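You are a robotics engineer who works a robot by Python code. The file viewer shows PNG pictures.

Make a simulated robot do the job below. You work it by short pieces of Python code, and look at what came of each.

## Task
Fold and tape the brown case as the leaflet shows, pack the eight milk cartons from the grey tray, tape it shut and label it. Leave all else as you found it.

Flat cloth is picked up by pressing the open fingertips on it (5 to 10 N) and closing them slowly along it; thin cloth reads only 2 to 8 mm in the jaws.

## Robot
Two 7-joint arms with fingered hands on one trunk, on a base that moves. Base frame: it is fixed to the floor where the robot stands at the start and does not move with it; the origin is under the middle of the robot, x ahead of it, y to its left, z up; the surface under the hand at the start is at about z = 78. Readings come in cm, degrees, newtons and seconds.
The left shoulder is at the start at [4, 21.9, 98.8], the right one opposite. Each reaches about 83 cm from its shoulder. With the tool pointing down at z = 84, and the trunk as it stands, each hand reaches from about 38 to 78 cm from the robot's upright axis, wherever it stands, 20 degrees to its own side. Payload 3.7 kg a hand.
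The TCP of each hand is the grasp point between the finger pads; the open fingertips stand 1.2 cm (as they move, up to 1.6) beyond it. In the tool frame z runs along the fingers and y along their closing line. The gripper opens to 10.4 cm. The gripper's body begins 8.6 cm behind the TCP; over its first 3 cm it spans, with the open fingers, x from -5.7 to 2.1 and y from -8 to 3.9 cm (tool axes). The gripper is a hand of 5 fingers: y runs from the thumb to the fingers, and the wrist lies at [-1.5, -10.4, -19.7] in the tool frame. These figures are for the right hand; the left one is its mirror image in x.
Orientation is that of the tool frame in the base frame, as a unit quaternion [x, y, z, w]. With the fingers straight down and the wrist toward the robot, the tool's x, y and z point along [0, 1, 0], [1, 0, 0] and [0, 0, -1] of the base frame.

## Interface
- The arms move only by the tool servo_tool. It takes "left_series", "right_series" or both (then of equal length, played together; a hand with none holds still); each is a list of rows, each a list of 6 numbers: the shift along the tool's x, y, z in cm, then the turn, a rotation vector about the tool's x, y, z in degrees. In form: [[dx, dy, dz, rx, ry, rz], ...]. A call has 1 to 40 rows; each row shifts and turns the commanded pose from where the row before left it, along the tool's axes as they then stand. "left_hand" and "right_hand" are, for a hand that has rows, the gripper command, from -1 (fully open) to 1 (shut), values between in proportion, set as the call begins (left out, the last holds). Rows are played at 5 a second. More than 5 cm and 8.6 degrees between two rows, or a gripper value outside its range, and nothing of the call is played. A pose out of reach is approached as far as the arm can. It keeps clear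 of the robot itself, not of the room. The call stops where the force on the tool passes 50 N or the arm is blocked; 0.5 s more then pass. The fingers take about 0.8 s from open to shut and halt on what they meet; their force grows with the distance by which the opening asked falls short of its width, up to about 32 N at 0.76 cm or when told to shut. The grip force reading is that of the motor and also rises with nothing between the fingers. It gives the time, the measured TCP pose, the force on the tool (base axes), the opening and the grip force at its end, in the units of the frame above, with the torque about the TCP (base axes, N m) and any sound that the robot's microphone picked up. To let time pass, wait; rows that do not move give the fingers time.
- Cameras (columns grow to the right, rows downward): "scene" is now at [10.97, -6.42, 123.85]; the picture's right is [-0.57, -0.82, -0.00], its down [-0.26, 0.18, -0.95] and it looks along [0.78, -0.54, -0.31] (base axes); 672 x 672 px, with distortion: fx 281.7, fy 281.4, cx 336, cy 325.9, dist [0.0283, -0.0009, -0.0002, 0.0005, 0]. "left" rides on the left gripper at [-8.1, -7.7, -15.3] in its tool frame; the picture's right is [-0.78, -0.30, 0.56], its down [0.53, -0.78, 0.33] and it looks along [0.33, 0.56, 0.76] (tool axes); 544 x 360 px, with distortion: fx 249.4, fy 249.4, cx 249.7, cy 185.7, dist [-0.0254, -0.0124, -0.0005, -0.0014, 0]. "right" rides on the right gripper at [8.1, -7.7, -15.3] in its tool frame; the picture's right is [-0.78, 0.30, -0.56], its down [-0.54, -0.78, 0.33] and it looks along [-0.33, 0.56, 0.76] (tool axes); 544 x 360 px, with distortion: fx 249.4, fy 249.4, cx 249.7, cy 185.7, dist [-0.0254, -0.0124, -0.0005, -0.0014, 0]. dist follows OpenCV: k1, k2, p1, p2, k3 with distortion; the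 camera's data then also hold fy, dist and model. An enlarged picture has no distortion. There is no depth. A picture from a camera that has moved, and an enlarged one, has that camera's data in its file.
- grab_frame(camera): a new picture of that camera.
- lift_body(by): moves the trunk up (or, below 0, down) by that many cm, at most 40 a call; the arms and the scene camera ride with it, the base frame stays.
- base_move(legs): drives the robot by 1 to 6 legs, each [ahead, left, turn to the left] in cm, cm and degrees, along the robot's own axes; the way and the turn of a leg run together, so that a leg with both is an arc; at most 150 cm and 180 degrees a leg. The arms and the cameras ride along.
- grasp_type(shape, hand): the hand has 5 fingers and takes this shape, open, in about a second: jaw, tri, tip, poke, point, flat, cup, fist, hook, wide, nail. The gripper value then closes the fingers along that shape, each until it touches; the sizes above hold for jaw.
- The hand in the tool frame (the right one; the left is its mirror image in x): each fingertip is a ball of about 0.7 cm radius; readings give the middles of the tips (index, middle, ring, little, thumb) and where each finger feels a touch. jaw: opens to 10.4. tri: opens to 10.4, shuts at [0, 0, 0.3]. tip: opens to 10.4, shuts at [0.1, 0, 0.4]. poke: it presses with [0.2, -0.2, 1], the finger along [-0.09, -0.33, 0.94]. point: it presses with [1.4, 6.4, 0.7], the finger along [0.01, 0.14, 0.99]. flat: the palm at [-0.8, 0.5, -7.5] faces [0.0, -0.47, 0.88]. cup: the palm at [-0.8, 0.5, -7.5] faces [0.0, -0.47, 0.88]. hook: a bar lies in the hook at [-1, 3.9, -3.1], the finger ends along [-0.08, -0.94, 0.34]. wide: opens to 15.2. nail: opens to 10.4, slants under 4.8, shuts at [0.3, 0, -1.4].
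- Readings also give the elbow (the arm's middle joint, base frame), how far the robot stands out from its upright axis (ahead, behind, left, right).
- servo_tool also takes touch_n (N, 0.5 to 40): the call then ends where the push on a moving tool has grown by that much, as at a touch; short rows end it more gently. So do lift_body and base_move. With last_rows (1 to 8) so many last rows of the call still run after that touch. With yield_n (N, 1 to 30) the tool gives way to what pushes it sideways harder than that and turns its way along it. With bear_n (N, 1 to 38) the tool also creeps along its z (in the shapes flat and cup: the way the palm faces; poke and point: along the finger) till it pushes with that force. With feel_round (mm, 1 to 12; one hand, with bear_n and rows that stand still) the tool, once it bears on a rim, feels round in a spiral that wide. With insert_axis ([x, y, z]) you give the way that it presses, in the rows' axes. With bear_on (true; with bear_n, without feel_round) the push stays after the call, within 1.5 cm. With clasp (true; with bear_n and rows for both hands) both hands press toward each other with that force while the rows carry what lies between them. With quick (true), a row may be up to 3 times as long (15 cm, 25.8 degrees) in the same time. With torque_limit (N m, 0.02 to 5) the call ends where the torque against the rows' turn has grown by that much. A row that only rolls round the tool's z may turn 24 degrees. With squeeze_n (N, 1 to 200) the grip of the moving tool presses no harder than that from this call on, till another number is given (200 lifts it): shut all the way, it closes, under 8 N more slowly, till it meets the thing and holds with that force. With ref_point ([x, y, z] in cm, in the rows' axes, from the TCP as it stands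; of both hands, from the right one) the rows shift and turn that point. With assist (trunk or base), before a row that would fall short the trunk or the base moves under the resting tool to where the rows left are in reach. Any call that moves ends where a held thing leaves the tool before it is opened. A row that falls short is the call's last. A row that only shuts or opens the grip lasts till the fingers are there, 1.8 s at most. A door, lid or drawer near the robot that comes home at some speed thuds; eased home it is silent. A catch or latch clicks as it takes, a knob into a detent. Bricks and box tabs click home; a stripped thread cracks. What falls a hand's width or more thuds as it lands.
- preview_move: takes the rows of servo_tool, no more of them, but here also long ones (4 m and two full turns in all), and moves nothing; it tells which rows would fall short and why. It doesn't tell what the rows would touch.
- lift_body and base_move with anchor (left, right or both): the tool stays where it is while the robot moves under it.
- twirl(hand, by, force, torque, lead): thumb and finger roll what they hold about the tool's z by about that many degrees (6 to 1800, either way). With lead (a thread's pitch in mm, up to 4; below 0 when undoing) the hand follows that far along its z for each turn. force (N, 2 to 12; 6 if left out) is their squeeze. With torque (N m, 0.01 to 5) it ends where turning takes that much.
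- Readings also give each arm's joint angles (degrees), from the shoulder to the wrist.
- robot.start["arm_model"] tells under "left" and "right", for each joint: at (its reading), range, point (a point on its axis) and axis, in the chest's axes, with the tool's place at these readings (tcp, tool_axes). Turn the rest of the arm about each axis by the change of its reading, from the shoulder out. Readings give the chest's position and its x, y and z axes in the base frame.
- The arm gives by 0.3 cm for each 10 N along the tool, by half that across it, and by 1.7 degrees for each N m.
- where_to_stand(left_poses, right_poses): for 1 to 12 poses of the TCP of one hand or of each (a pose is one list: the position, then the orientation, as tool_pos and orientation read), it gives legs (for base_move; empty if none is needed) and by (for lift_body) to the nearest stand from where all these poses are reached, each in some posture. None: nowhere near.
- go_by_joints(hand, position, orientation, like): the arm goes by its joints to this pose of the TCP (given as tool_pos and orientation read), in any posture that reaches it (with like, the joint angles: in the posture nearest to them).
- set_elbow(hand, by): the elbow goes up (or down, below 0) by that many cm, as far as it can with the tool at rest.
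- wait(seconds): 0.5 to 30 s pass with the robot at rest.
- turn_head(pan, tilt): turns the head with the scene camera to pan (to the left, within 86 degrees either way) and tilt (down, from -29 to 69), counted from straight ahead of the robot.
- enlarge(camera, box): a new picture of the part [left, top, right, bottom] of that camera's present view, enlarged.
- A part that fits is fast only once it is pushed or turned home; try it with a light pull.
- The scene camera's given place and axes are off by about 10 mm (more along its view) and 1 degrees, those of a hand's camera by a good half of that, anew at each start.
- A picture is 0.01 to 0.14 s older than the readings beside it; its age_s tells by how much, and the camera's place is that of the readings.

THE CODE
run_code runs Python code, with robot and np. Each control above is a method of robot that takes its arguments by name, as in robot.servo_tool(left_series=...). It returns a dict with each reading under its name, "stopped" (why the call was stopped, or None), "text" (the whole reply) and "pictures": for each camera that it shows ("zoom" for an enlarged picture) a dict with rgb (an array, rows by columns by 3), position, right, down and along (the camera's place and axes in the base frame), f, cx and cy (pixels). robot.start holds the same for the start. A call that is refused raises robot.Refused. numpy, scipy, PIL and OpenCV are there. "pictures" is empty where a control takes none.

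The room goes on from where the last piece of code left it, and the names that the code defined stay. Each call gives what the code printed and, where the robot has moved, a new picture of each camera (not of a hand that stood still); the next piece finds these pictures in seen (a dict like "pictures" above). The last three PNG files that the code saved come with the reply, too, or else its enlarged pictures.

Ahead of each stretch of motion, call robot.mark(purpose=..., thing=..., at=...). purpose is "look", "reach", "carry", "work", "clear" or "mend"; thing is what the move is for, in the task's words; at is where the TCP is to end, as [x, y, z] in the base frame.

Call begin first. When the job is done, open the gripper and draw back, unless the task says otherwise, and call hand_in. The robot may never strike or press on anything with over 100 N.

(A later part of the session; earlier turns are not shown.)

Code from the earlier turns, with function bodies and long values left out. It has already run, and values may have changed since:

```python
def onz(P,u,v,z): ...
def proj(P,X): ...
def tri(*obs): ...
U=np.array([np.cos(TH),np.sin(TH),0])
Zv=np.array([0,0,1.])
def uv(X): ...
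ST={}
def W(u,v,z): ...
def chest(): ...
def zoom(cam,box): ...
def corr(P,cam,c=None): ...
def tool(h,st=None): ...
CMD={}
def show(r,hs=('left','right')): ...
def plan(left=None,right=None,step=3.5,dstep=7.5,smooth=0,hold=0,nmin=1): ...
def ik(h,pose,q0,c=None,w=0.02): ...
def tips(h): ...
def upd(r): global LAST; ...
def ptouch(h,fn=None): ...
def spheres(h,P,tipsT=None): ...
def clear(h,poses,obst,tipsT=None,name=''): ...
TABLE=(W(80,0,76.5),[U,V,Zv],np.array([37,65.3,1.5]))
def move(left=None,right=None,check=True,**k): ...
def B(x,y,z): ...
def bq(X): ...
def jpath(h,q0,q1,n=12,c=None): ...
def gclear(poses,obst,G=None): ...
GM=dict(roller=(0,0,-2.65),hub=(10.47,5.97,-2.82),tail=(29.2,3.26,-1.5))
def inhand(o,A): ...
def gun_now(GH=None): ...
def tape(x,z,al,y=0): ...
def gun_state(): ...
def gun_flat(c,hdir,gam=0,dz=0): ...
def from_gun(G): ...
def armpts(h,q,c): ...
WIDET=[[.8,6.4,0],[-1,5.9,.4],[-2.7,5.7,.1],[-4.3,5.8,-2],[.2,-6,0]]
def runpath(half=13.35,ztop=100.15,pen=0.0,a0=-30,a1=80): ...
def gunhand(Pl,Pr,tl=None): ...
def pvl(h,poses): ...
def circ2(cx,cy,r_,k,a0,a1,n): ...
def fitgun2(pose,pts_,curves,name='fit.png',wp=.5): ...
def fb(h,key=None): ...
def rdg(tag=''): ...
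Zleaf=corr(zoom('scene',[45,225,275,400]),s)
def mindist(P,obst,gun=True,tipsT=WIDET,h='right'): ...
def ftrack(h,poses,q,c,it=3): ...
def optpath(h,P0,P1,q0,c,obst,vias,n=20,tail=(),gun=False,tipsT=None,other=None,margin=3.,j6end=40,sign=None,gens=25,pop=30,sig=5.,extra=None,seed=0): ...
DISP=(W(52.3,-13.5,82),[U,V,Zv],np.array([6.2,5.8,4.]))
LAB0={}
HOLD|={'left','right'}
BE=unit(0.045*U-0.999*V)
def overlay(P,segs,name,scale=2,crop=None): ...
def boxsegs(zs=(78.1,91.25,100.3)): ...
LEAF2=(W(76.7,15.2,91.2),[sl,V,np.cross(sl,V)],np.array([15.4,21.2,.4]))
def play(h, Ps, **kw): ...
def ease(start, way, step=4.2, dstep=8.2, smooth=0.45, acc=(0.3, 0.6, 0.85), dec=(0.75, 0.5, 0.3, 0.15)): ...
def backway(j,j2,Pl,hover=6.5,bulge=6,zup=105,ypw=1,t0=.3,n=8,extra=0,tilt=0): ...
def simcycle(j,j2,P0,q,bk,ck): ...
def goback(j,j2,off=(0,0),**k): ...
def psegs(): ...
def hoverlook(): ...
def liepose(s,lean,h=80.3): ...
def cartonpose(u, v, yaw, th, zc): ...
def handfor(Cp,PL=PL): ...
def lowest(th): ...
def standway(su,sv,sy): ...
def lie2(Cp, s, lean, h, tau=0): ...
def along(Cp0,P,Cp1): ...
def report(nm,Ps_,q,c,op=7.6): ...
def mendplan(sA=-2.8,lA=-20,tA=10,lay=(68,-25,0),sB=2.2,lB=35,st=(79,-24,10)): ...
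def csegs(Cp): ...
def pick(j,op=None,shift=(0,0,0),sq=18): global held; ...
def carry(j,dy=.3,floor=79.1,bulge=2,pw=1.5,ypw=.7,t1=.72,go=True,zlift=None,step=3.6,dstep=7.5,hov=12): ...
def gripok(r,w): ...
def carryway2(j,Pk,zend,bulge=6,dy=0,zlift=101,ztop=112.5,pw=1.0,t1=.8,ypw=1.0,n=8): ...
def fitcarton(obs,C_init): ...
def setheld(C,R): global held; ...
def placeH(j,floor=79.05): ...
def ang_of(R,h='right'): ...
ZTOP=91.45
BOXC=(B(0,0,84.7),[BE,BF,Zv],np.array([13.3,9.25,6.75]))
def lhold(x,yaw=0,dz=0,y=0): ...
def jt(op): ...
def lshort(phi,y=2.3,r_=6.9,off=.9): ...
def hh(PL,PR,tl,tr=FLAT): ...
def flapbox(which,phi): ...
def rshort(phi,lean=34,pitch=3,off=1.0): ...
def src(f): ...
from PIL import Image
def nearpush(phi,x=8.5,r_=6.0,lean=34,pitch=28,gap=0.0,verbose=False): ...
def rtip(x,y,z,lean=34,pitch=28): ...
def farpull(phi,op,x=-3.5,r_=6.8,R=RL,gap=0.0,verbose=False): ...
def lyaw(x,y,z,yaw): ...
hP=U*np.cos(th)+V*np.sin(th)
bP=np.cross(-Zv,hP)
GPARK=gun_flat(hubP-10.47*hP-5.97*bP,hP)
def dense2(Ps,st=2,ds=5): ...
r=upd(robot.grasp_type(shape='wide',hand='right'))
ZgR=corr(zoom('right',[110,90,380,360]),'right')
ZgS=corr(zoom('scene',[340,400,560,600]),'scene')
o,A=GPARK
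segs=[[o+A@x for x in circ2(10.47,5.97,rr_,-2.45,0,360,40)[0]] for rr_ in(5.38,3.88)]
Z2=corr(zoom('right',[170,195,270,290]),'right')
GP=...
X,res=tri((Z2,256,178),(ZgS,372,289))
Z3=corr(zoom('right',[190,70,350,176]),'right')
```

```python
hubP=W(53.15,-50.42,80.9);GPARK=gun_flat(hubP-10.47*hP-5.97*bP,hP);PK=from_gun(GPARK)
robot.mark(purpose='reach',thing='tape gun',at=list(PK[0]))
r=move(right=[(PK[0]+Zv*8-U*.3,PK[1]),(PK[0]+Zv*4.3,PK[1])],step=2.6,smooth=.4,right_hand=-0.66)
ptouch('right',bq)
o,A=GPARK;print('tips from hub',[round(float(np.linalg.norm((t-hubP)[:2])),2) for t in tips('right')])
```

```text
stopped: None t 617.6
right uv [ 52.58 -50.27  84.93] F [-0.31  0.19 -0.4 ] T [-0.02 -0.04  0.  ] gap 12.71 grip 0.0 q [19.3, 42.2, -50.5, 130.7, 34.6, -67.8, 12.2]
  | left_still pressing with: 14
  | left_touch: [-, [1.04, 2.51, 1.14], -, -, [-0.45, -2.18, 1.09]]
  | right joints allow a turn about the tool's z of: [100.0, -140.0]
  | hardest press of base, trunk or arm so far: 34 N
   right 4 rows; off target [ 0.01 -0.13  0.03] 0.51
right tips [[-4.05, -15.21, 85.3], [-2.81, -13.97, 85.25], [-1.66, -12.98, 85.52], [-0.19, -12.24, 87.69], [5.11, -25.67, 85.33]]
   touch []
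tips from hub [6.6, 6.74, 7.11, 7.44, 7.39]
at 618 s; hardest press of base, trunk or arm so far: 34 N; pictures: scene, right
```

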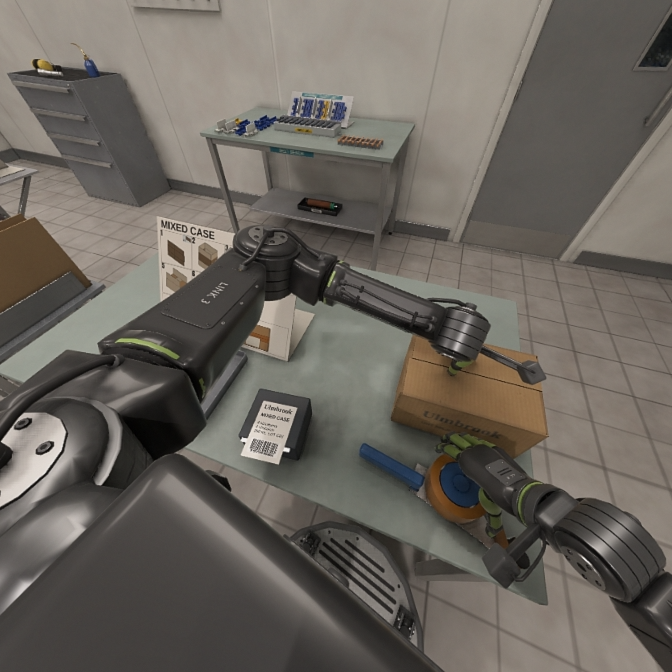

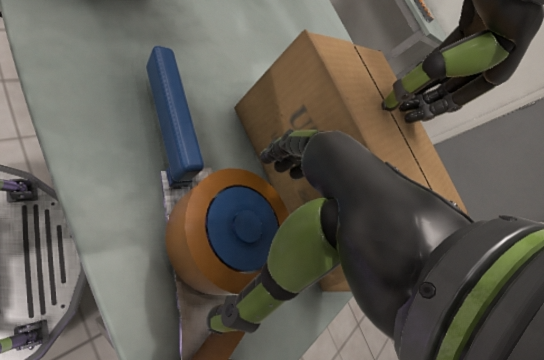

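```python
PKg=(PK[0]+PK[1][:,1]*.15,PK[1])
r=move(right=[(PKg[0]+Zv*3,PK[1]),PKg],step=1.3,touch_n=7)
ptouch('right',bq)
if not r['stopped'] and np.linalg.norm(r['right_wrist_force'])<4:
    r=upd(robot.servo_tool(right_series=[[0]*6],right_hand=1,squeeze_n=200));show(r,['right'])
    r=upd(robot.wait(seconds=0.6));show(r,['right']);print(ST['right_fingertips'],ST['right_touch'])
```

```text
stopped: None t 619.7
right uv [ 52.66 -50.02  80.57] F [ 0.34  0.7  -0.2 ] T [ 0.03 -0.03  0.01] gap 12.7 grip 0.1 q [16.0, 41.0, -52.6, 124.2, 31.7, -61.2, 9.7]
  | left_still pressing with: 14
  | left_touch: [-, [1.16, 2.52, 1.05], -, -, [-0.41, -2.23, 1.15]]
  | right joints allow a turn about the tool's z of: [110.0, -230.0]
  | hardest press of base, trunk or arm so far: 34 N
   right 4 rows; off target [-0.02  0.01 -0.03] 0.36
right tips [[-4.3, -15.12, 80.91], [-3.06, -13.88, 80.84], [-1.92, -12.88, 81.09], [-0.43, -12.11, 83.24], [4.84, -25.52, 81.11]]
   touch []
stopped: None t 620.6
right uv [ 52.69 -49.99  80.6 ] F [0.24 0.44 0.  ] T [ 0.   -0.01  0.01] gap 11.81 grip 28.0 q [16.0, 41.0, -52.6, 124.2, 31.6, -61.1, 9.7]
  | left_mean force: [1.62, -2.07, 13.4]
  | left_still pressing with: 14
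  | left_touch: [-, [1.09, 2.5, 1.11], -, -, [-0.33, -2.15, 1.18]]
  | right_mean force: [0.6, 0.17, 0.71]
  | right_touch: [-, [-1.08, 5.52, 0.29], -, -, -]
  | right joints allow a turn about the tool's z of: [110.0, -230.0]
  | hardest press of base, trunk or arm so far: 34 N
stopped: None t 621.2
right uv [ 52.57 -50.09  80.57] F [-1.14 -2.06  4.9 ] T [-0.07  0.04  0.11] gap 11.66 grip 31.6 q [16.1, 41.1, -52.6, 124.4, 31.8, -61.4, 9.7]
  | left_mean force: [1.91, -1.99, 12.71]
  | left_still pressing with: 14
  | left_touch: [-, [1.02, 2.48, 1.15], -, -, [-0.44, -2.19, 1.14]]
  | right_mean force: [-1.38, -0.6, 3.12]
  | right_touch: [[0.62, 5.58, -2.8], [-1.1, 5.76, 0.36], [-2.66, 5.35, -2.85], -, [0.22, -4.85, -2.71]]
  | hardest press of base, trunk or arm so far: 34 N
[[0.76, 6.27, -0.2], [-1.11, 6.14, 0.32], [-2.8, 5.95, -0.03], [-4.37, 5.76, -1.95], [0.1, -5.53, 0.06]] [[0.62, 5.58, -2.8], [-1.1, 5.76, 0.36], [-2.66, 5.35, -2.85], None, [0.22, -4.85, -2.71]]
at 621 s; hardest press of base, trunk or arm so far: 34 N; pictures: scene, right
```

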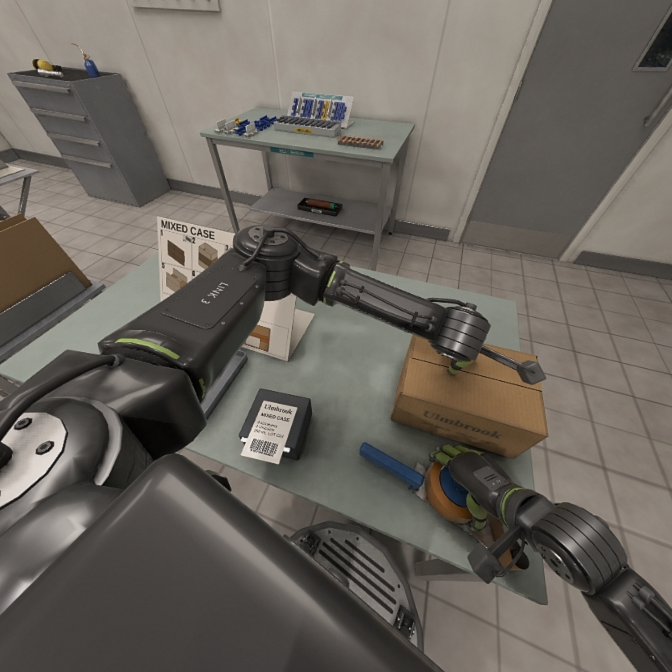

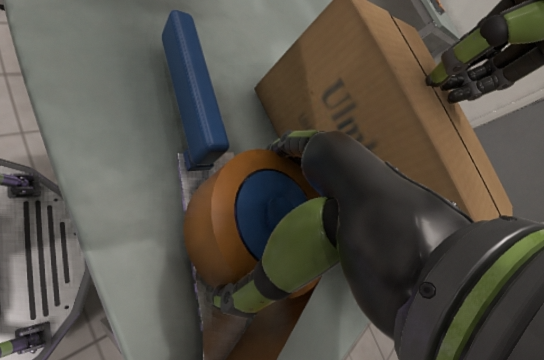

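```python
GHAND=inhand(*GPARK);GHAND=(GHAND[0]+np.array([-0.6,0.37,-0.3])-(GHAND[0]+GHAND[1]@[10.47,5.97,0]),GHAND[1])
print(gun_state(),GHAND[0]+GHAND[1]@[10.47,5.97,0])
c=chest();qa=np.array(ST['right_joint angles']);P0=tool('right')
Xl,rl=spheres('left',tool('left'));Xa,ra,_=armpts('left',ST['left_joint angles'],c);OTH=(np.r_[Xl,Xa],np.r_[rl,ra])
PS=tape(16.6,ZTOP-5.6,-28,.1)
RP=dense2([PS]+[tape(*p) for p in runpath(half=13.1,ztop=ZTOP,a0=-28,a1=66)]+[tape(-14.3,85.65,34)],4,12)
P1=(P0[0]+Zv*2.5-U*.3,P0[1])
res_={}
for nm,qb in(('a',[6,17,-21,85,83,44,4]),('b',[24,36,-60,85,110,71,7])):
    qb,er=ik('right',PS,qb,c);JP=jpath('right',qa,qb,4)
    print(nm,qb.round(),[bq(P[0]).round() for P in JP])
    vias=[(JP[1][0]+Zv*3,JP[1][1]),(JP[2][0]+Zv*2+BE*2,JP[2][1])]
    q1=ftrack('right',[P1],qa,c)[0][-1]
    res_[nm]=optpath('right',P1,PS,q1,c,[BOXC,TABLE,DISP],vias,n=18,tail=RP[1:],gun=True,tipsT=WIDET,other=OTH,sign=1,j6end=42,gens=16,pop=24,sig=3.)
```

```text
('roller', array([  9.82, -27.46,  80.87]), 'alpha 90.0', 'axis', array([-0., -0., -1.])) [-0.6   0.37 -0.3 ]
a [  7.  19. -20.  84.  84.  42.   6.] [array([  0., -20.,  81.]), array([-4., -9., 87.]), array([ 6.,  1., 95.]), array([26.,  0., 93.])]
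cost 229.9 maxstep 16.0 err 0.0
[[ 50  48  47  46  46  47  50  53  57  62  65  69  71  73  74  74  74  74]
 [-50 -50 -50 -50 -52 -53 -56 -59 -63 -67 -70 -73 -74 -75 -76 -76 -75 -75]
 [ 85  87  90  91  93  95  96  97  97  98  98  98  97  97  96  95  94  93]]
   [ 11.  49. -48. 134.  35. -55.  13.]
   [ -7.  70. -40. 139.  42. -10.  11.]
   [ -3.  79. -49. 127.  46.  30.  22.]
   [  2.  68. -42. 109.  63.  38.  31.]
   [  8.  49. -33.  95.  82.  34.  21.]
   [ 10.  34. -29.  88.  90.  40.   9.]
   [  8.  23. -25.  96.  99.  47. -11.]
   [ 11.  26. -33. 100.  81.  48. -27.]
   [ 13.  19. -43. 100.  69.  47. -44.]
   [ 15.   7. -51.  95.  62.  46. -59.]
   [ 17.  -5. -58.  84.  55.  44. -72.]
   [ 19.  -6. -64.  69.  49.  48. -73.]
   [ 17.  -7. -61.  69.  55.  63. -51.]
   [ 17.  -7. -61.  69.  55.  63. -51.]
clear [ 2.1  3.1 11.5]
b [ 25.  38. -59.  84. 110.  69.  10.] [array([  0., -20.,  81.]), array([ -7., -12.,  87.]), array([ 3., -1., 93.]), array([26.,  0., 93.])]
cost 239.1 maxstep 16.0 err 0.0
[[ 49  47  44  43  42  42  44  46  49  53  56  60  63  66  68  70  72  74]
 [-48 -47 -46 -46 -46 -48 -50 -54 -58 -63 -67 -70 -73 -74 -75 -75 -75 -75]
 [ 85  86  88  89  91  92  93  93  94  94  94  95  94  94  94  94  93  93]]
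   [ 11.  46. -49. 134.  34. -58.  15.]
   [ -8.  60. -43. 141.  41. -24.  17.]
   [ -7.  76. -54. 133.  50.  20.  22.]
   [ -8.  77. -49. 118.  64.  44.  32.]
   [ -2.  63. -41. 105.  83.  44.  27.]
   [  6.  43. -37.  94.  95.  47.  12.]
   [ 11.  29. -33.  96. 104.  54.  -9.]
   [ 16.  31. -41. 100.  86.  54. -28.]
   [ 18.  23. -50. 100.  76.  53. -47.]
   [ 19.  10. -58.  95.  69.  52. -62.]
   [ 21.  -2. -64.  84.  64.  49. -76.]
   [ 23.  -5. -70.  69.  58.  52. -77.]
   [ 21.  -5. -67.  69.  63.  67. -53.]
   [ 21.  -5. -67.  69.  63.  67. -53.]
clear [ 2.   2.8 10.1]
at 621 s; hardest press of base, trunk or arm so far: 34 N; pictures: none, as the robot has not moved
```

```python
def oth(P):
    d,X,rad=mindist(P,[BOXC],True,WIDET);return round(float((np.linalg.norm(X[:,None]-OTH[0][None],axis=2)-rad[:,None]-OTH[1][None]).min()),1)
for nm in 'ab':
    Ps_=plan(right=[P1]+res_[nm],step=3.2,dstep=6.5)['right'];print(nm,len(Ps_));print([oth(P) for P in Ps_])
    gclear(Ps_,[BOXC,TABLE]);clear('right',Ps_,[BOXC],WIDET)
    print('tail',np.array([uv(P[0]+P[1]@(GHAND[0]+GHAND[1]@[29,3.26,0])) for P in Ps_[::2]]).round().T)
    pvl('right',Ps_);pvl('right',[P1]+res_[nm]+RP[1:][::2])
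```

```text
a 24
[11.6, 12.7, 13.2, 13.5, 13.7, 13.4, 12.4, 11.1, 9.2, 7.4, 6.5, 4.5, 4.1, 5.6, 8.0, 11.1, 14.5, 17.8, 19.8, 18.9, 17.9, 16.7, 15.4, 14.2]
gun [[ 5.4  7.   8.4  9.6 10.5 11.1 11.2 10.9 10.2  9.   7.6  6.1  4.7  4.4  4.1  4.   3.   2.6  3.4  4.   4.1  3.7  3.   2.1]
 [ 2.6  3.   3.5  4.1  4.7  5.2  5.5  5.7  5.9  6.3  6.6  7.   7.3  7.6  8.   8.3  8.6  8.8  9.   9.1  8.7  8.1  7.3  6.6]]
 right [[ 3.6  5.3  6.8  8.2  9.5 10.7 11.5 11.6 11.3 10.6  9.7  8.9  8.5  8.8  6.7  5.2  4.8  5.8  6.9  7.8  8.1  7.9  7.   4.8]]
tail [[ 53.  49.  46.  45.  47.  52.  58.  63.  69.  73.  76.  75.]
 [-32. -32. -33. -36. -41. -48. -55. -61. -68. -75. -79. -81.]
 [ 84.  91.  98. 104. 108. 112. 114. 115. 116. 116. 114. 111.]]
24 every row is in reach
29 right hand would fall short: row 25, 26, 27, 28, 29 (row 25: the arm would meet the other arm; short by 7.9 cm and 8.0 degrees; another posture of the arm reaches the last pose; with assist the robot looks for a place from which the rows are in reach)
b 24
[11.7, 13.1, 14.2, 15.2, 16.3, 15.9, 14.7, 13.0, 11.1, 9.0, 7.7, 6.3, 4.9, 5.4, 7.5, 10.5, 13.4, 16.3, 19.3, 20.6, 20.6, 18.4, 16.2, 14.2]
gun [[ 5.6  7.8  9.9 11.7 13.3 14.5 15.2 15.2 14.6 13.5 12.  10.4  8.8  7.2  6.3  6.7  7.1  6.2  5.3  3.2  2.9  2.8  2.5  2. ]
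 [ 2.6  2.8  3.7  5.1  6.   6.7  7.5  8.2  8.6  7.8  6.9  6.   5.7  5.8  6.1  6.3  6.4  6.6  6.8  6.9  6.9  6.8  6.6  6.6]]
 right [[ 3.7  6.   8.   9.9 11.5 12.8 13.6 13.8 13.4 12.7 11.6 10.2  8.9  7.6  7.6  8.7  9.8  8.   6.8  6.5  6.9  7.   6.9  4.8]]
tail [[ 53.  49.  46.  44.  46.  50.  54.  59.  63.  67.  71.  73.]
 [-31. -30. -30. -32. -38. -46. -54. -61. -68. -75. -79. -81.]
 [ 84.  91.  97. 103. 107. 109. 111. 112. 112. 112. 112. 111.]]
24 every row is in reach
29 right hand would fall short: row 25, 26, 27, 28, 29 (row 25: the arm would meet the other arm; short by 7.8 cm and 8.0 degrees; another posture of the arm reaches the last pose; with assist the robot looks for a place from which the rows are in reach)
at 621 s; hardest press of base, trunk or arm so far: 34 N; pictures: scene
```

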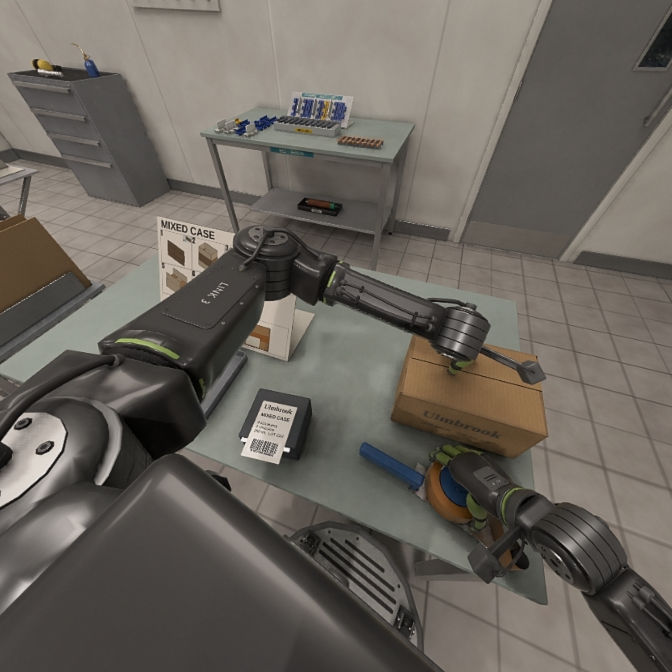

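```python
Ps_=ease(tool('right'),[P1]+res_['b'],step=3.4,dstep=6.8,smooth=.2);print(len(Ps_))
t=pvl('right',Ps_)
CMD.pop('right',None)
if 'every row' in t:
    robot.mark(purpose='carry',thing='tape gun to the right end wall of the case',at=list(PS[0]))
    r=play('right',Ps_+[Ps_[-1]]*2);show(r);HOLD.add('right');F0R=fb('right');print(F0R,gun_state(),ST['right_touch']);ptouch('left',bq)
```

```text
27
27 every row is in reach
stopped: None t 627.3
left uv [ 73.03 -45.3   92.47] F [ 3.46 -0.83 13.6 ] T [ 0.03  0.17 -0.01] gap 3.88 grip 0.5 q [81.3, 22.0, -98.6, 100.8, 40.1, -71.9, 84.3]
right uv [ 74.23 -74.79  92.64] F [-1.08 -0.05 -4.  ] T [ 0.06  0.04 -0.01] gap 9.98 grip 31.7 q [11.3, 27.7, -33.9, 84.4, 94.4, 52.9, 6.3]
  | left_mean force: [1.93, -1.07, 13.28]
  | left_still pressing with: 14
  | left_touch: [-, [0.98, 2.54, 1.18], -, -, [-0.41, -2.12, 1.17]]
  | right_mean force: [-0.06, 0.15, -4.33]
  | right_touch: [[0.63, 5.95, -2.64], [-1.25, 5.96, 0.28], [-2.68, 5.62, -2.67], [-4.07, 4.91, -2.68], [0.2, -4.72, -2.59]]
  | right joints allow a turn about the tool's z of: [60.0, -360.0]
  | hardest press of base, trunk or arm so far: 34 N
[-0.12 -0.11 -4.33] ('roller', array([16.54,  0.06, 85.8 ]), 'alpha -28.1', 'axis', array([-0.,  1.,  0.])) [[0.63, 5.95, -2.64], [-1.25, 5.96, 0.28], [-2.68, 5.62, -2.67], [-4.07, 4.91, -2.68], [0.2, -4.72, -2.59]]
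left tips [[-1.88, 2.84, 92.28], [-3.43, 3.36, 92.18], [-4.89, 4.13, 92.53], [-6.23, 4.67, 93.82], [-3.93, -1.37, 92.22]]
   touch [None, [-3.37, 3.23, 91.38], None, None, [-3.65, -1.62, 91.23]]
at 627 s; hardest press of base, trunk or arm so far: 34 N; pictures: scene, right
```

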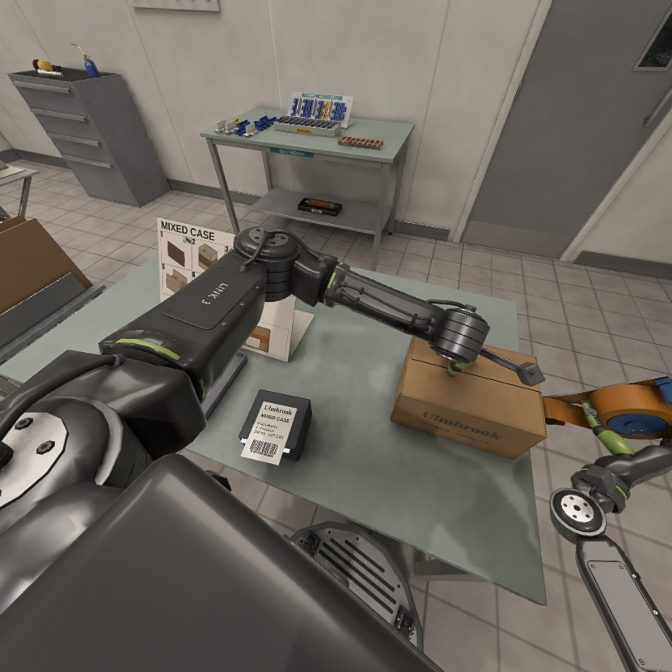

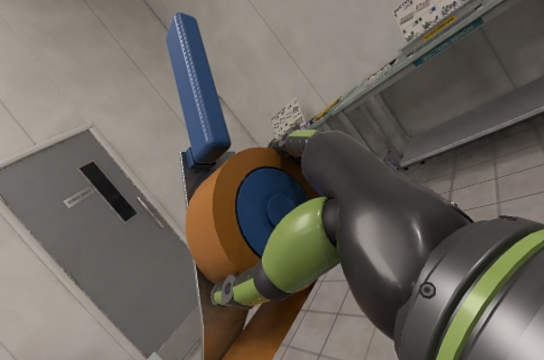

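```python
ZgR=corr(zoom('right',[100,0,400,358]),'right');ZgL=corr(robot.grab_frame(camera='left')['pictures']['left'],'left');ZgS=corr(zoom('scene',[520,330,672,482]),'scene')
o,A=gun_now()
for P in(ZgS,ZgR,ZgL): print([(k,proj(P,o+A@np.array(GM[k]))[0].round()) for k in GM])
def gunsegs(o,A):
    s_=[[o+A@x for x in circ2(10.47,5.97,rr_,kk,0,360,40)[0]] for rr_,kk in((5.38,-2.45),(3.88,-2.45),(5.38,2.45))]
    s_+=[[o+A@x for x in circ2(0,0,1.2,kk,0,360,16)[0]] for kk in(-2.65,2.65)]
    s_+=[[o+A@np.array([17.2,3.26,-1.5]),o+A@np.array([29.2,3.26,-1.5])]]
    return s_
overlay(ZgR,gunsegs(o,A),'a.png',2);overlay(ZgL,gunsegs(o,A),'b.png',2);overlay(ZgS,gunsegs(o,A),'c.png',1)
```

```text
[('roller', array([135., 411.])), ('hub', array([501., 427.])), ('tail', array([1203.,  215.]))]
[('roller', array([281., 437.])), ('hub', array([303., 215.])), ('tail', array([205.,  16.]))]
[('roller', array([478.,  87.])), ('hub', array([492., -24.])), ('tail', array([ 2.69e+08, -5.71e+08]))]
code226:5: RuntimeWarning: invalid value encountered in cast
  pts=proj(P,np.array(s));cv2.polylines(im,[np.round((pts+.5)*scale*16-8).astype(np.int32)],False,(0,255,0),1,cv2.LINE_AA,4)
at 627 s; hardest press of base, trunk or arm so far: 34 N; pictures: a.png, b.png, c.png
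```

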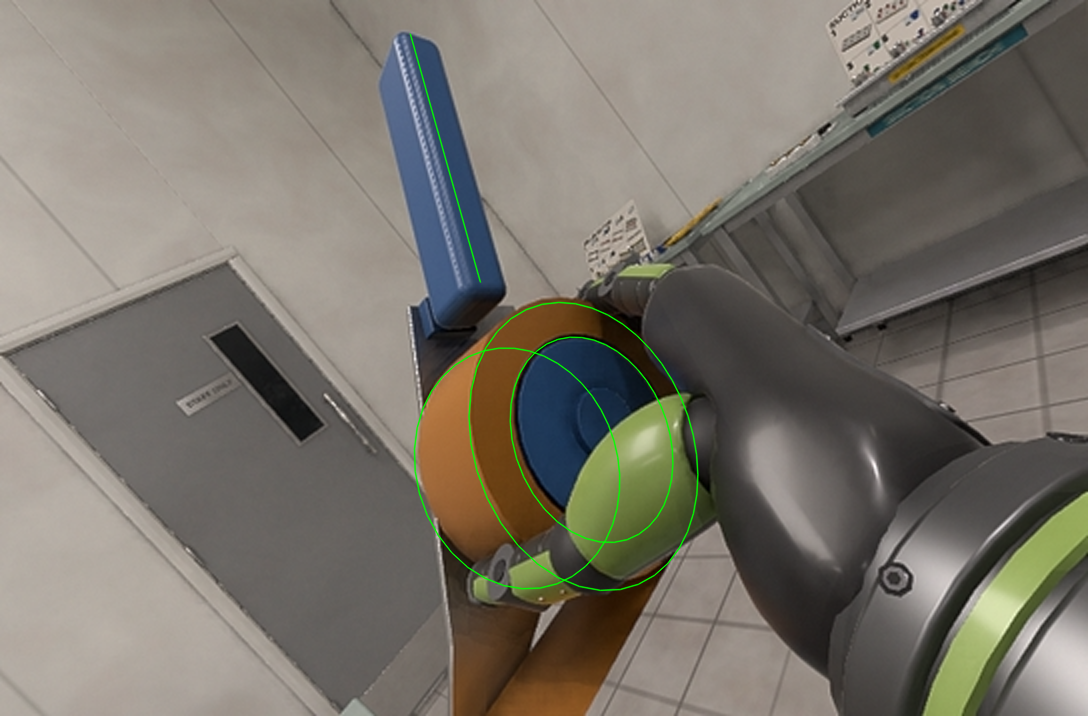

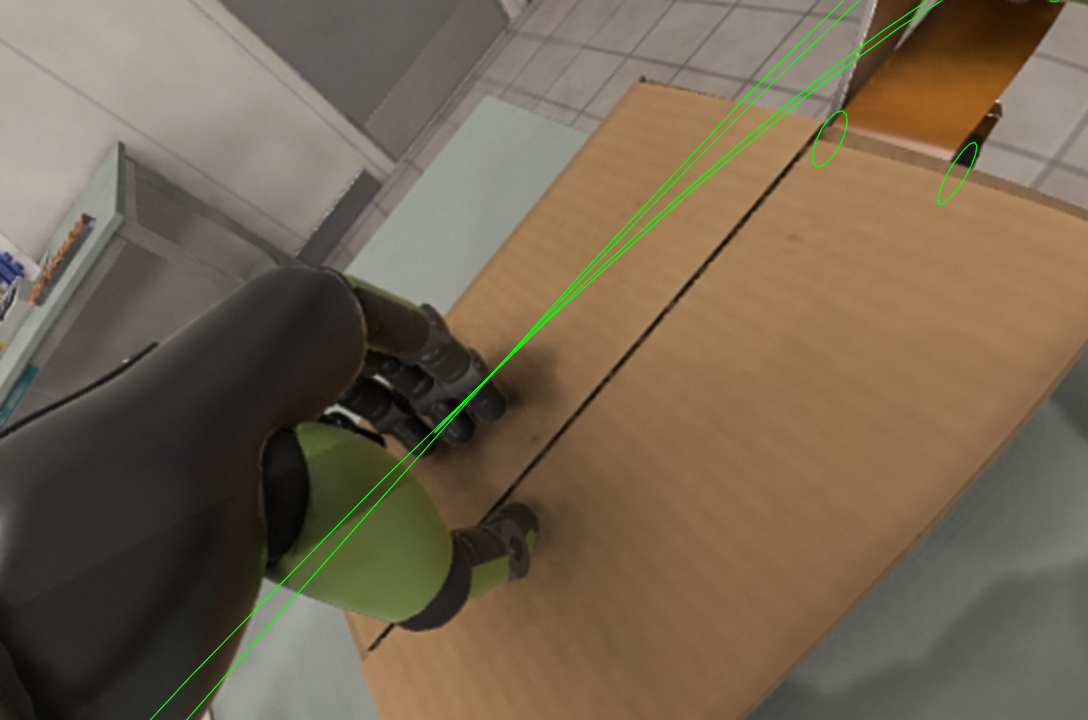

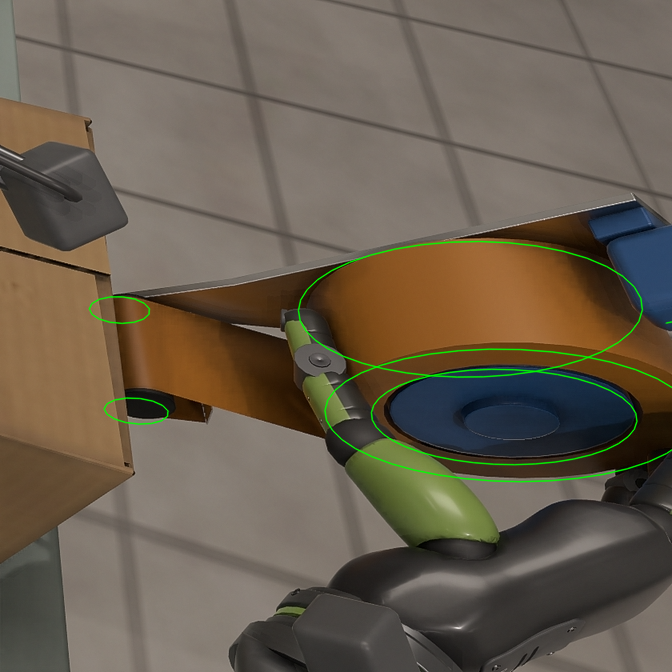

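```python
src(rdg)
Y=0.1
robot.mark(purpose='work',thing='tape gun: start the top strip on the end wall',at=list(tape(14.0,85.6,-28,Y)[0]))
r=move(right=[tape(15.2,85.6,-28,Y),tape(14.3,85.6,-28,Y)],step=0.5,hold=2,quiet=True);rdg('wall');print(ST['right_touch'])
```

```text
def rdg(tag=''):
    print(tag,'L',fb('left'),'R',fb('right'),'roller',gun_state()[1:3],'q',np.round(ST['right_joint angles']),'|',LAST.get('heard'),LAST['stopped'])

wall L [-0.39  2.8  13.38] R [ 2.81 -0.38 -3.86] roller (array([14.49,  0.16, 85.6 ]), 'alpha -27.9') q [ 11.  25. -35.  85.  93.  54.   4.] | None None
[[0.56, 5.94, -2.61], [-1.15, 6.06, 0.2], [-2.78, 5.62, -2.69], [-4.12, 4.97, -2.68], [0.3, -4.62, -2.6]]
at 629 s; hardest press of base, trunk or arm so far: 34 N; pictures: scene, right
```

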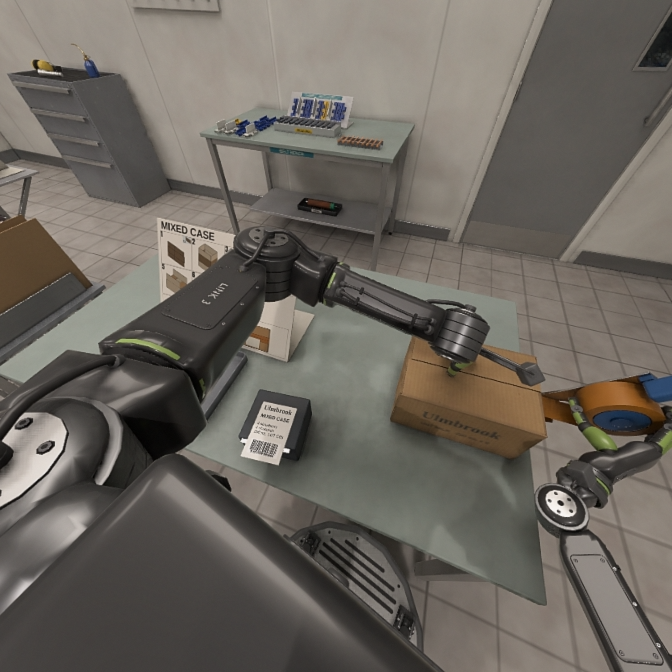

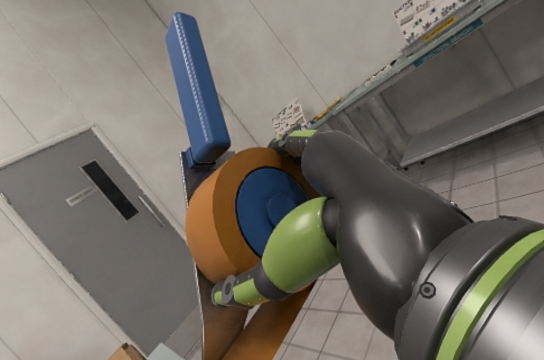

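```python
def net(): return (fb('right')-F0R).round(1)
robot.mark(purpose='work',thing='tape gun: tape the top seam of the case',at=list(tape(9.5,92.4,21,Y)[0]))
r=move(right=[tape(14.1,85.6,-28,Y)],step=0.2,hold=1,quiet=True);print(net())
if 3.3<net()[0]<7.5:
    r=move(right=[tape(14.1,90.6,-26,Y)],step=0.8,hold=2,quiet=True);rdg('wall top');print(net(),ST['right_touch'])
```

```text
[4.  1.2 0.5]
wall top L [-0.25  2.78 13.39] R [ 4.03 -0.56 -4.14] roller (array([14.46, -0.09, 90.39]), 'alpha -25.6') q [ 11.  27. -32.  95. 100.  53.  -8.] | rip None
[ 4.2 -0.5  0.2] [[0.59, 5.88, -2.59], [-1.16, 6.05, 0.34], [-2.73, 5.57, -2.66], [-4.23, 4.91, -2.72], [0.06, -4.57, -2.62]]
at 631 s; hardest press of base, trunk or arm so far: 34 N; pictures: scene, right
```

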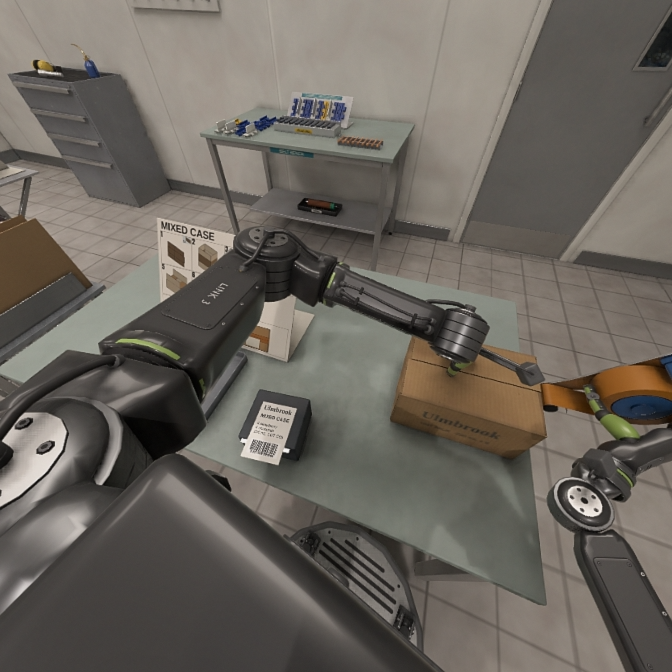

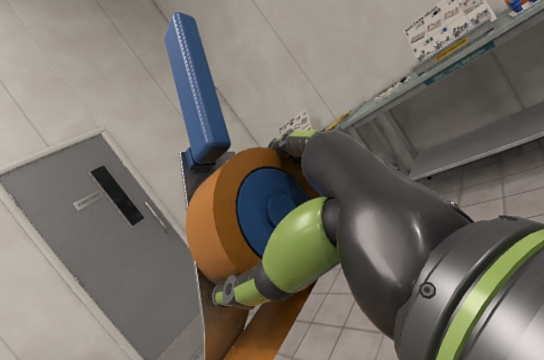

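```python
ZgL=corr(zoom('left',[370,0,544,115]),'left');ZgS=corr(zoom('scene',[510,355,590,435]),'scene')
o,A=gun_now()
rs_=[[o+A@x for x in circ2(0,0,1.2,kk,0,360,16)[0]] for kk in(-2.65,2.65)]
edge=[[B(13.3,y,91.1) for y in np.linspace(-9,9,10)]]
overlay(ZgL,rs_+edge,'a.png',2);overlay(ZgS,rs_+edge,'b.png',1)
```

```text
at 631 s; hardest press of base, trunk or arm so far: 34 N; pictures: a.png, b.png
```

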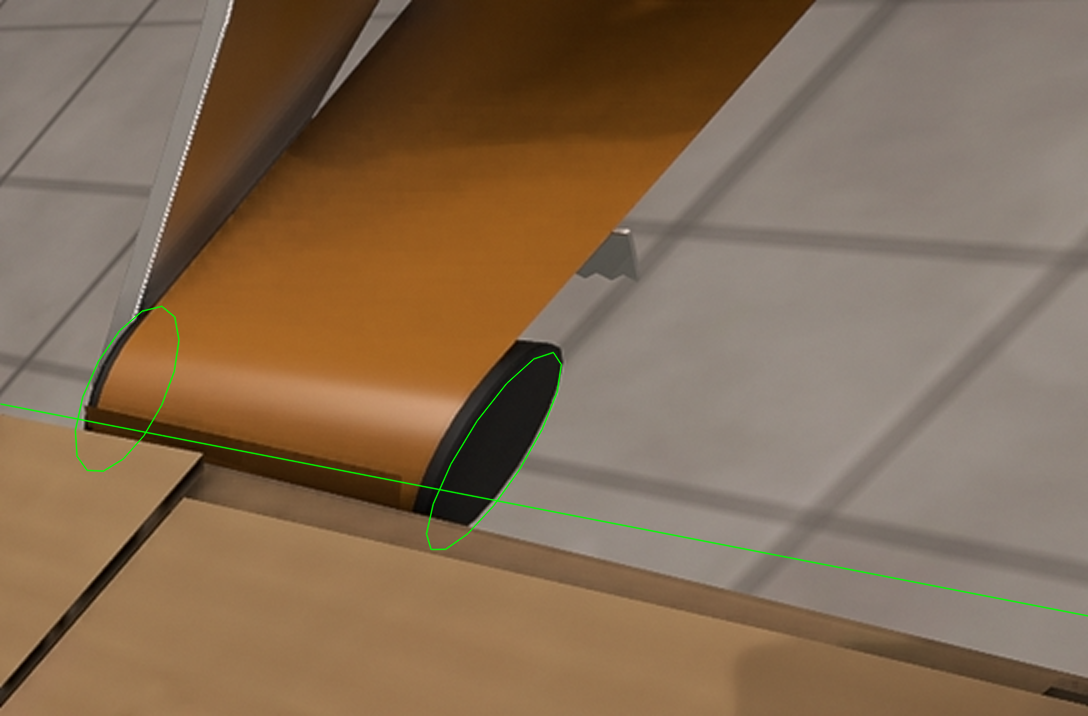

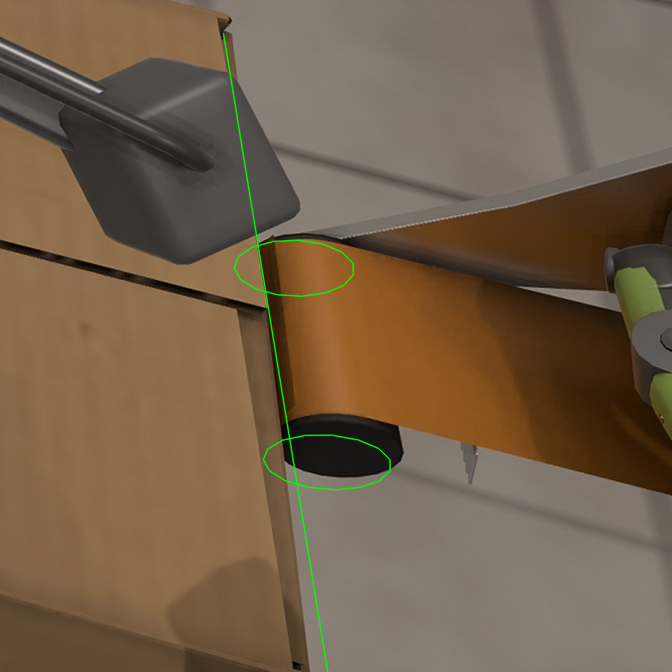

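```python
r=move(right=[tape(14.08,91.3,-23,Y),tape(13.97,91.87,-17,Y),tape(13.68,92.22,-10,Y)],step=0.6,dstep=3.5,hold=2,quiet=True);rdg('corner');print(net())
n_=np.linalg.norm(net()[[0,2]])
if 2.0<n_<6.5:
    r=move(right=[tape(13.2,92.42,-3,Y),tape(12.5,92.44,6,Y)],step=0.6,dstep=3.5,hold=2,quiet=True);rdg('top');print(net())
print(ST['right_touch'])
ZgL=corr(zoom('left',[350,0,544,128]),'left');o,A=gun_now()
overlay(ZgL,[[o+A@x for x in circ2(0,0,1.2,kk,0,360,16)[0]] for kk in(-2.65,2.65)],'a.png',2)
```

```text
corner L [ 0.33  2.63 13.34] R [ 0.02 -0.08 -3.58] roller (array([13.78,  0.16, 92.2 ]), 'alpha -10.0') q [ 12.  29. -35.  99.  93.  53. -18.] | rip None
[0.1 0.  0.8]
[[0.56, 5.96, -2.57], [-1.11, 5.93, 0.26], [-2.68, 5.64, -2.63], [-4.14, 4.87, -2.56], [0.42, -4.67, -2.65]]
at 634 s; hardest press of base, trunk or arm so far: 34 N; pictures: scene, right, a.png
```

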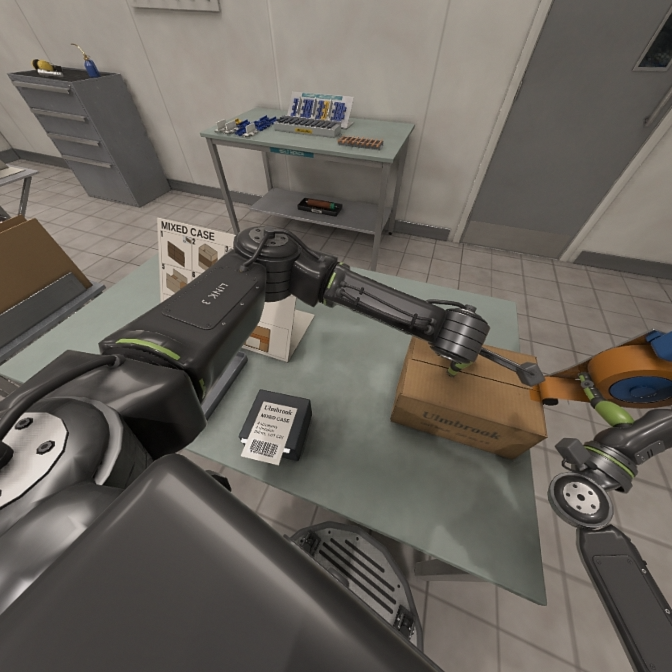

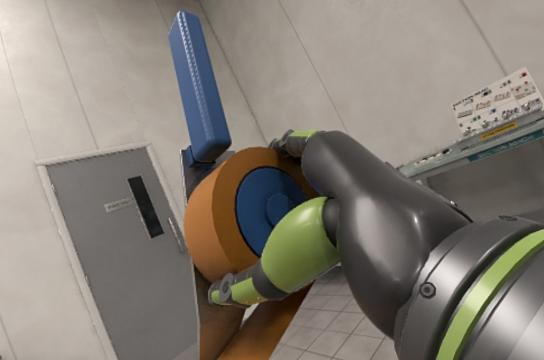

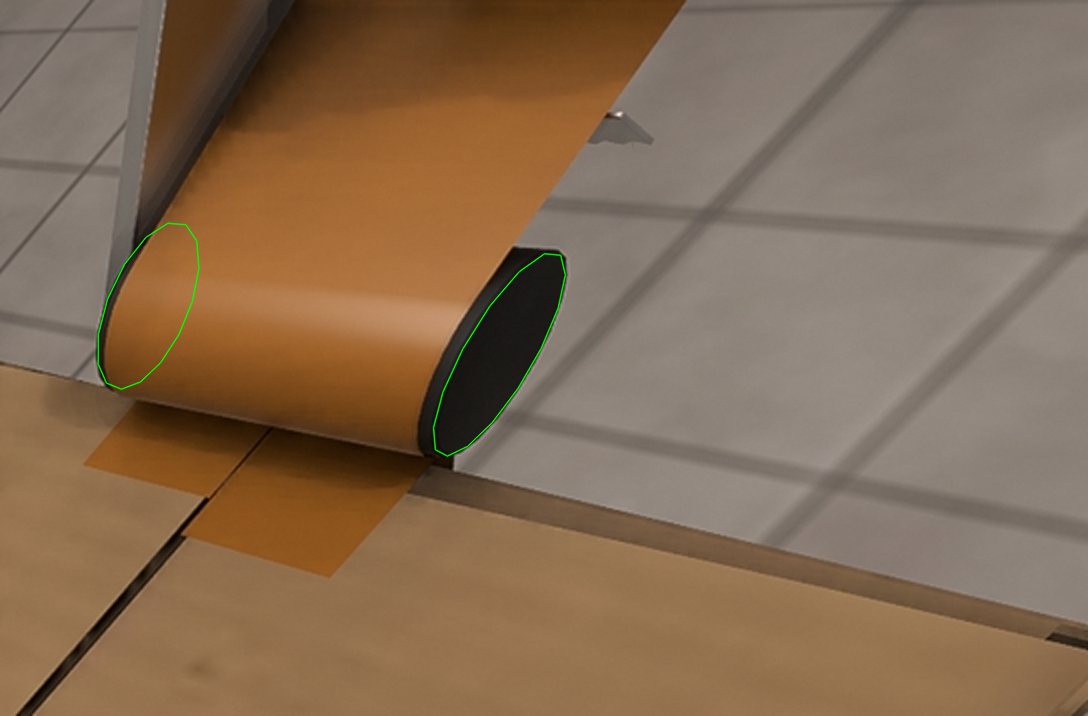

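```python
r=move(right=[tape(13.2,92.28,-3,Y),tape(12.3,92.3,7,Y)],step=0.6,dstep=3.5,hold=2,quiet=True);rdg('top');print(net())
print(ST['right_touch'])
ZgL=corr(zoom('left',[330,0,544,141]),'left');o,A=gun_now()
overlay(ZgL,[[o+A@x for x in circ2(0,0,1.2,kk,0,360,16)[0]] for kk in(-2.65,2.65)],'a.png',2)
```

```text
top L [ 0.38  2.6  13.28] R [-0.07 -0.02 -3.93] roller (array([12.25,  0.13, 92.41]), 'alpha 6.9') q [ 14.  29. -40.  99.  84.  54. -28.] | None None
[0.  0.1 0.4]
[[0.59, 5.9, -2.67], [-1.09, 5.89, 0.26], [-2.74, 5.67, -2.59], [-4.14, 4.87, -2.59], [0.2, -4.64, -2.57]]
at 636 s; hardest press of base, trunk or arm so far: 34 N; pictures: scene, right, a.png
```

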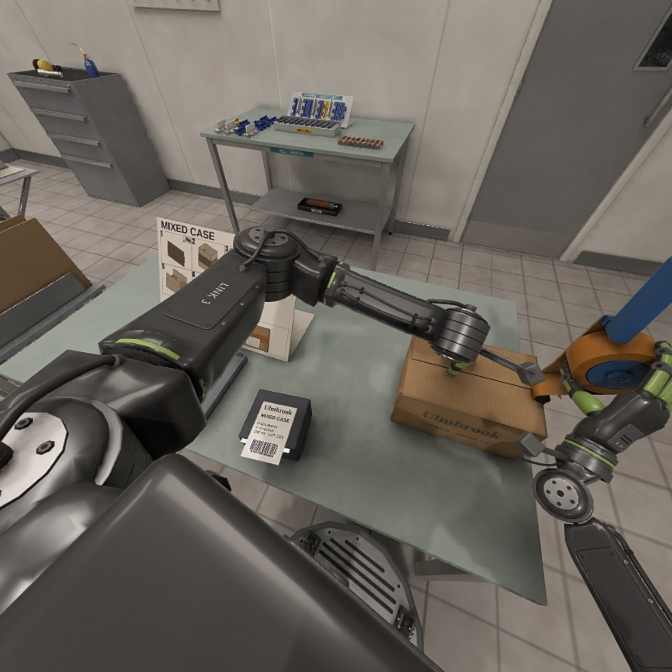

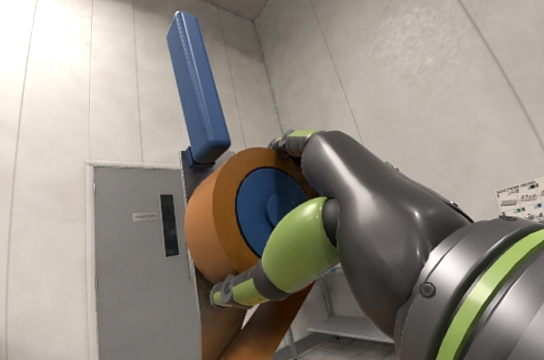

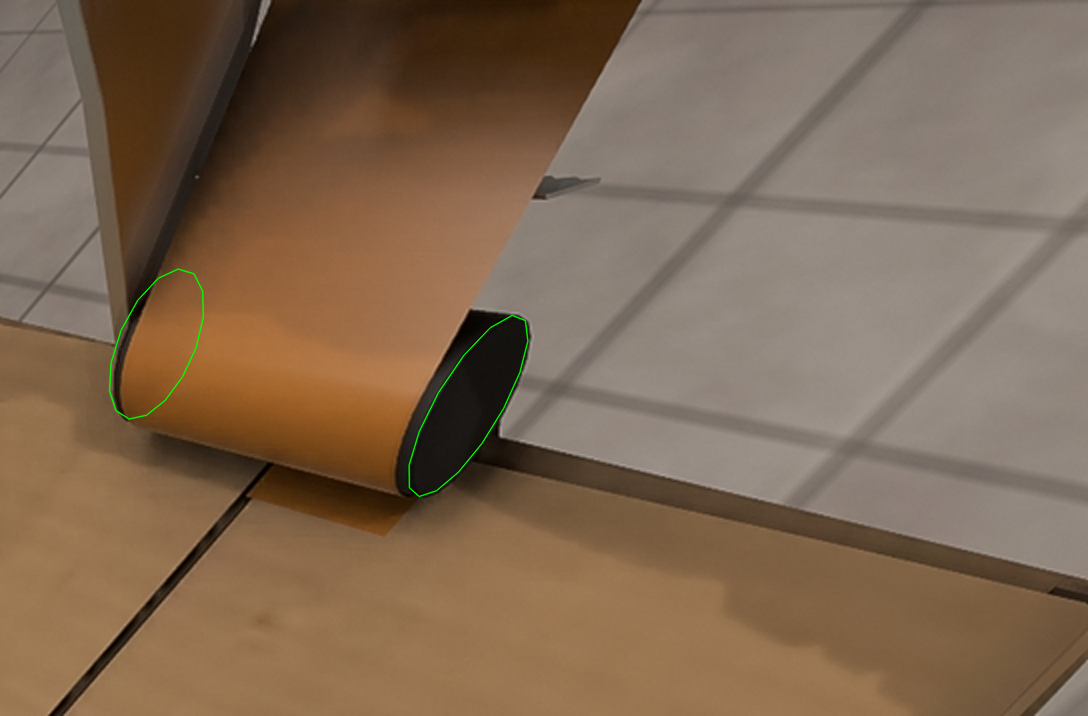

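```python
zt=92.0
r=move(right=[tape(12.3,zt,8,Y)],step=0.3,hold=2,quiet=True);rdg('press');print(net())
if net()[2]<3.6:
    zt-=min(.3,(5.2-net()[2])/19)
    r=move(right=[tape(12.2,zt,9,Y)],step=0.3,hold=2,quiet=True);rdg('press');print(net(),zt)
```

```text
press L [ 0.81  3.14 12.95] R [ 0.   -0.35 -0.41] roller (array([12.25,  0.16, 92.23]), 'alpha 7.6') q [ 15.  29. -40.  99.  83.  54. -28.] | None None
[ 0.1 -0.2  3.9]
at 637 s; hardest press of base, trunk or arm so far: 34 N; pictures: scene
```

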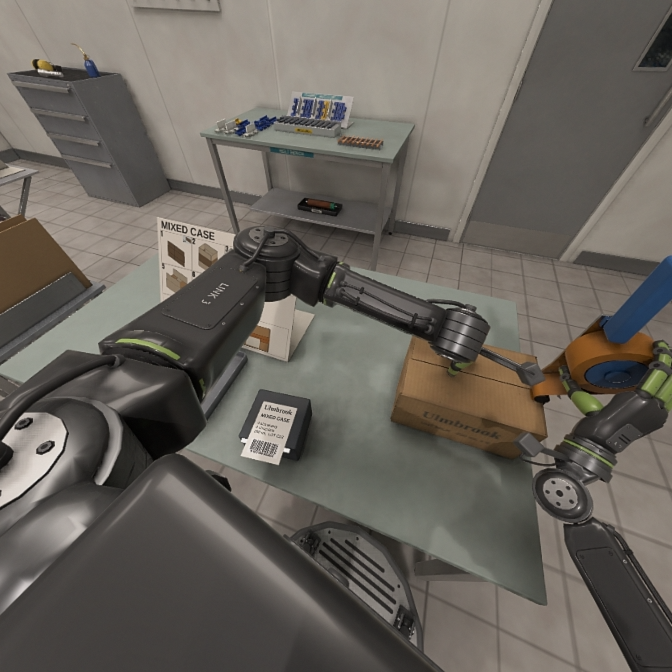

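```python
zt=91.93
c=chest();PL=tool('left')
for x,al in((11,14),(10,17),(9,20),(8,21),(7,23)):
    P=tape(x,zt,al,Y);print(x,hh(PL,P,jt(4),WIDET),gunhand(PL,P,jt(4)),end=' | ')
print()
pics=[k for k,v in globals().items() if isinstance(v,dict) and 'rgb' in v and ('leaf' in k.lower() or k.startswith('Zl') or 'lab' in k.lower())];print(pics)
Image.fromarray(Zleaf['rgb']).save('a.png')
print(LEAF2,DISP,LAB0)
```

```text
11 5.4 9.4 | 10 5.8 7.9 | 9 5.9 6.3 | 8 4.8 5.2 | 7 3.5 3.9 | 
['Zl', 'ZlabL', 'ZlabS', 'Zleaf']
(array([ 76.07, -18.11,  91.2 ]), [array([ 0.46, -0.21,  0.86]), array([0.42, 0.91, 0.  ]), array([-0.79,  0.36,  0.5 ])], array([15.4, 21.2,  0.4])) (array([ 41.93, -34.05,  82.  ]), [array([ 0.91, -0.42,  0.  ]), array([0.42, 0.91, 0.  ]), array([0., 0., 1.])], array([6.2, 5.8, 4. ])) {'tl': array([ 45.34, -30.54,  86.31]), 'tr': array([ 43.2 , -37.75,  86.28]), 'bl': array([ 34.58, -27.45,  86.22]), 'br': array([ 32.49, -34.56,  86.19])}
at 637 s; hardest press of base, trunk or arm so far: 34 N; pictures: a.png
```

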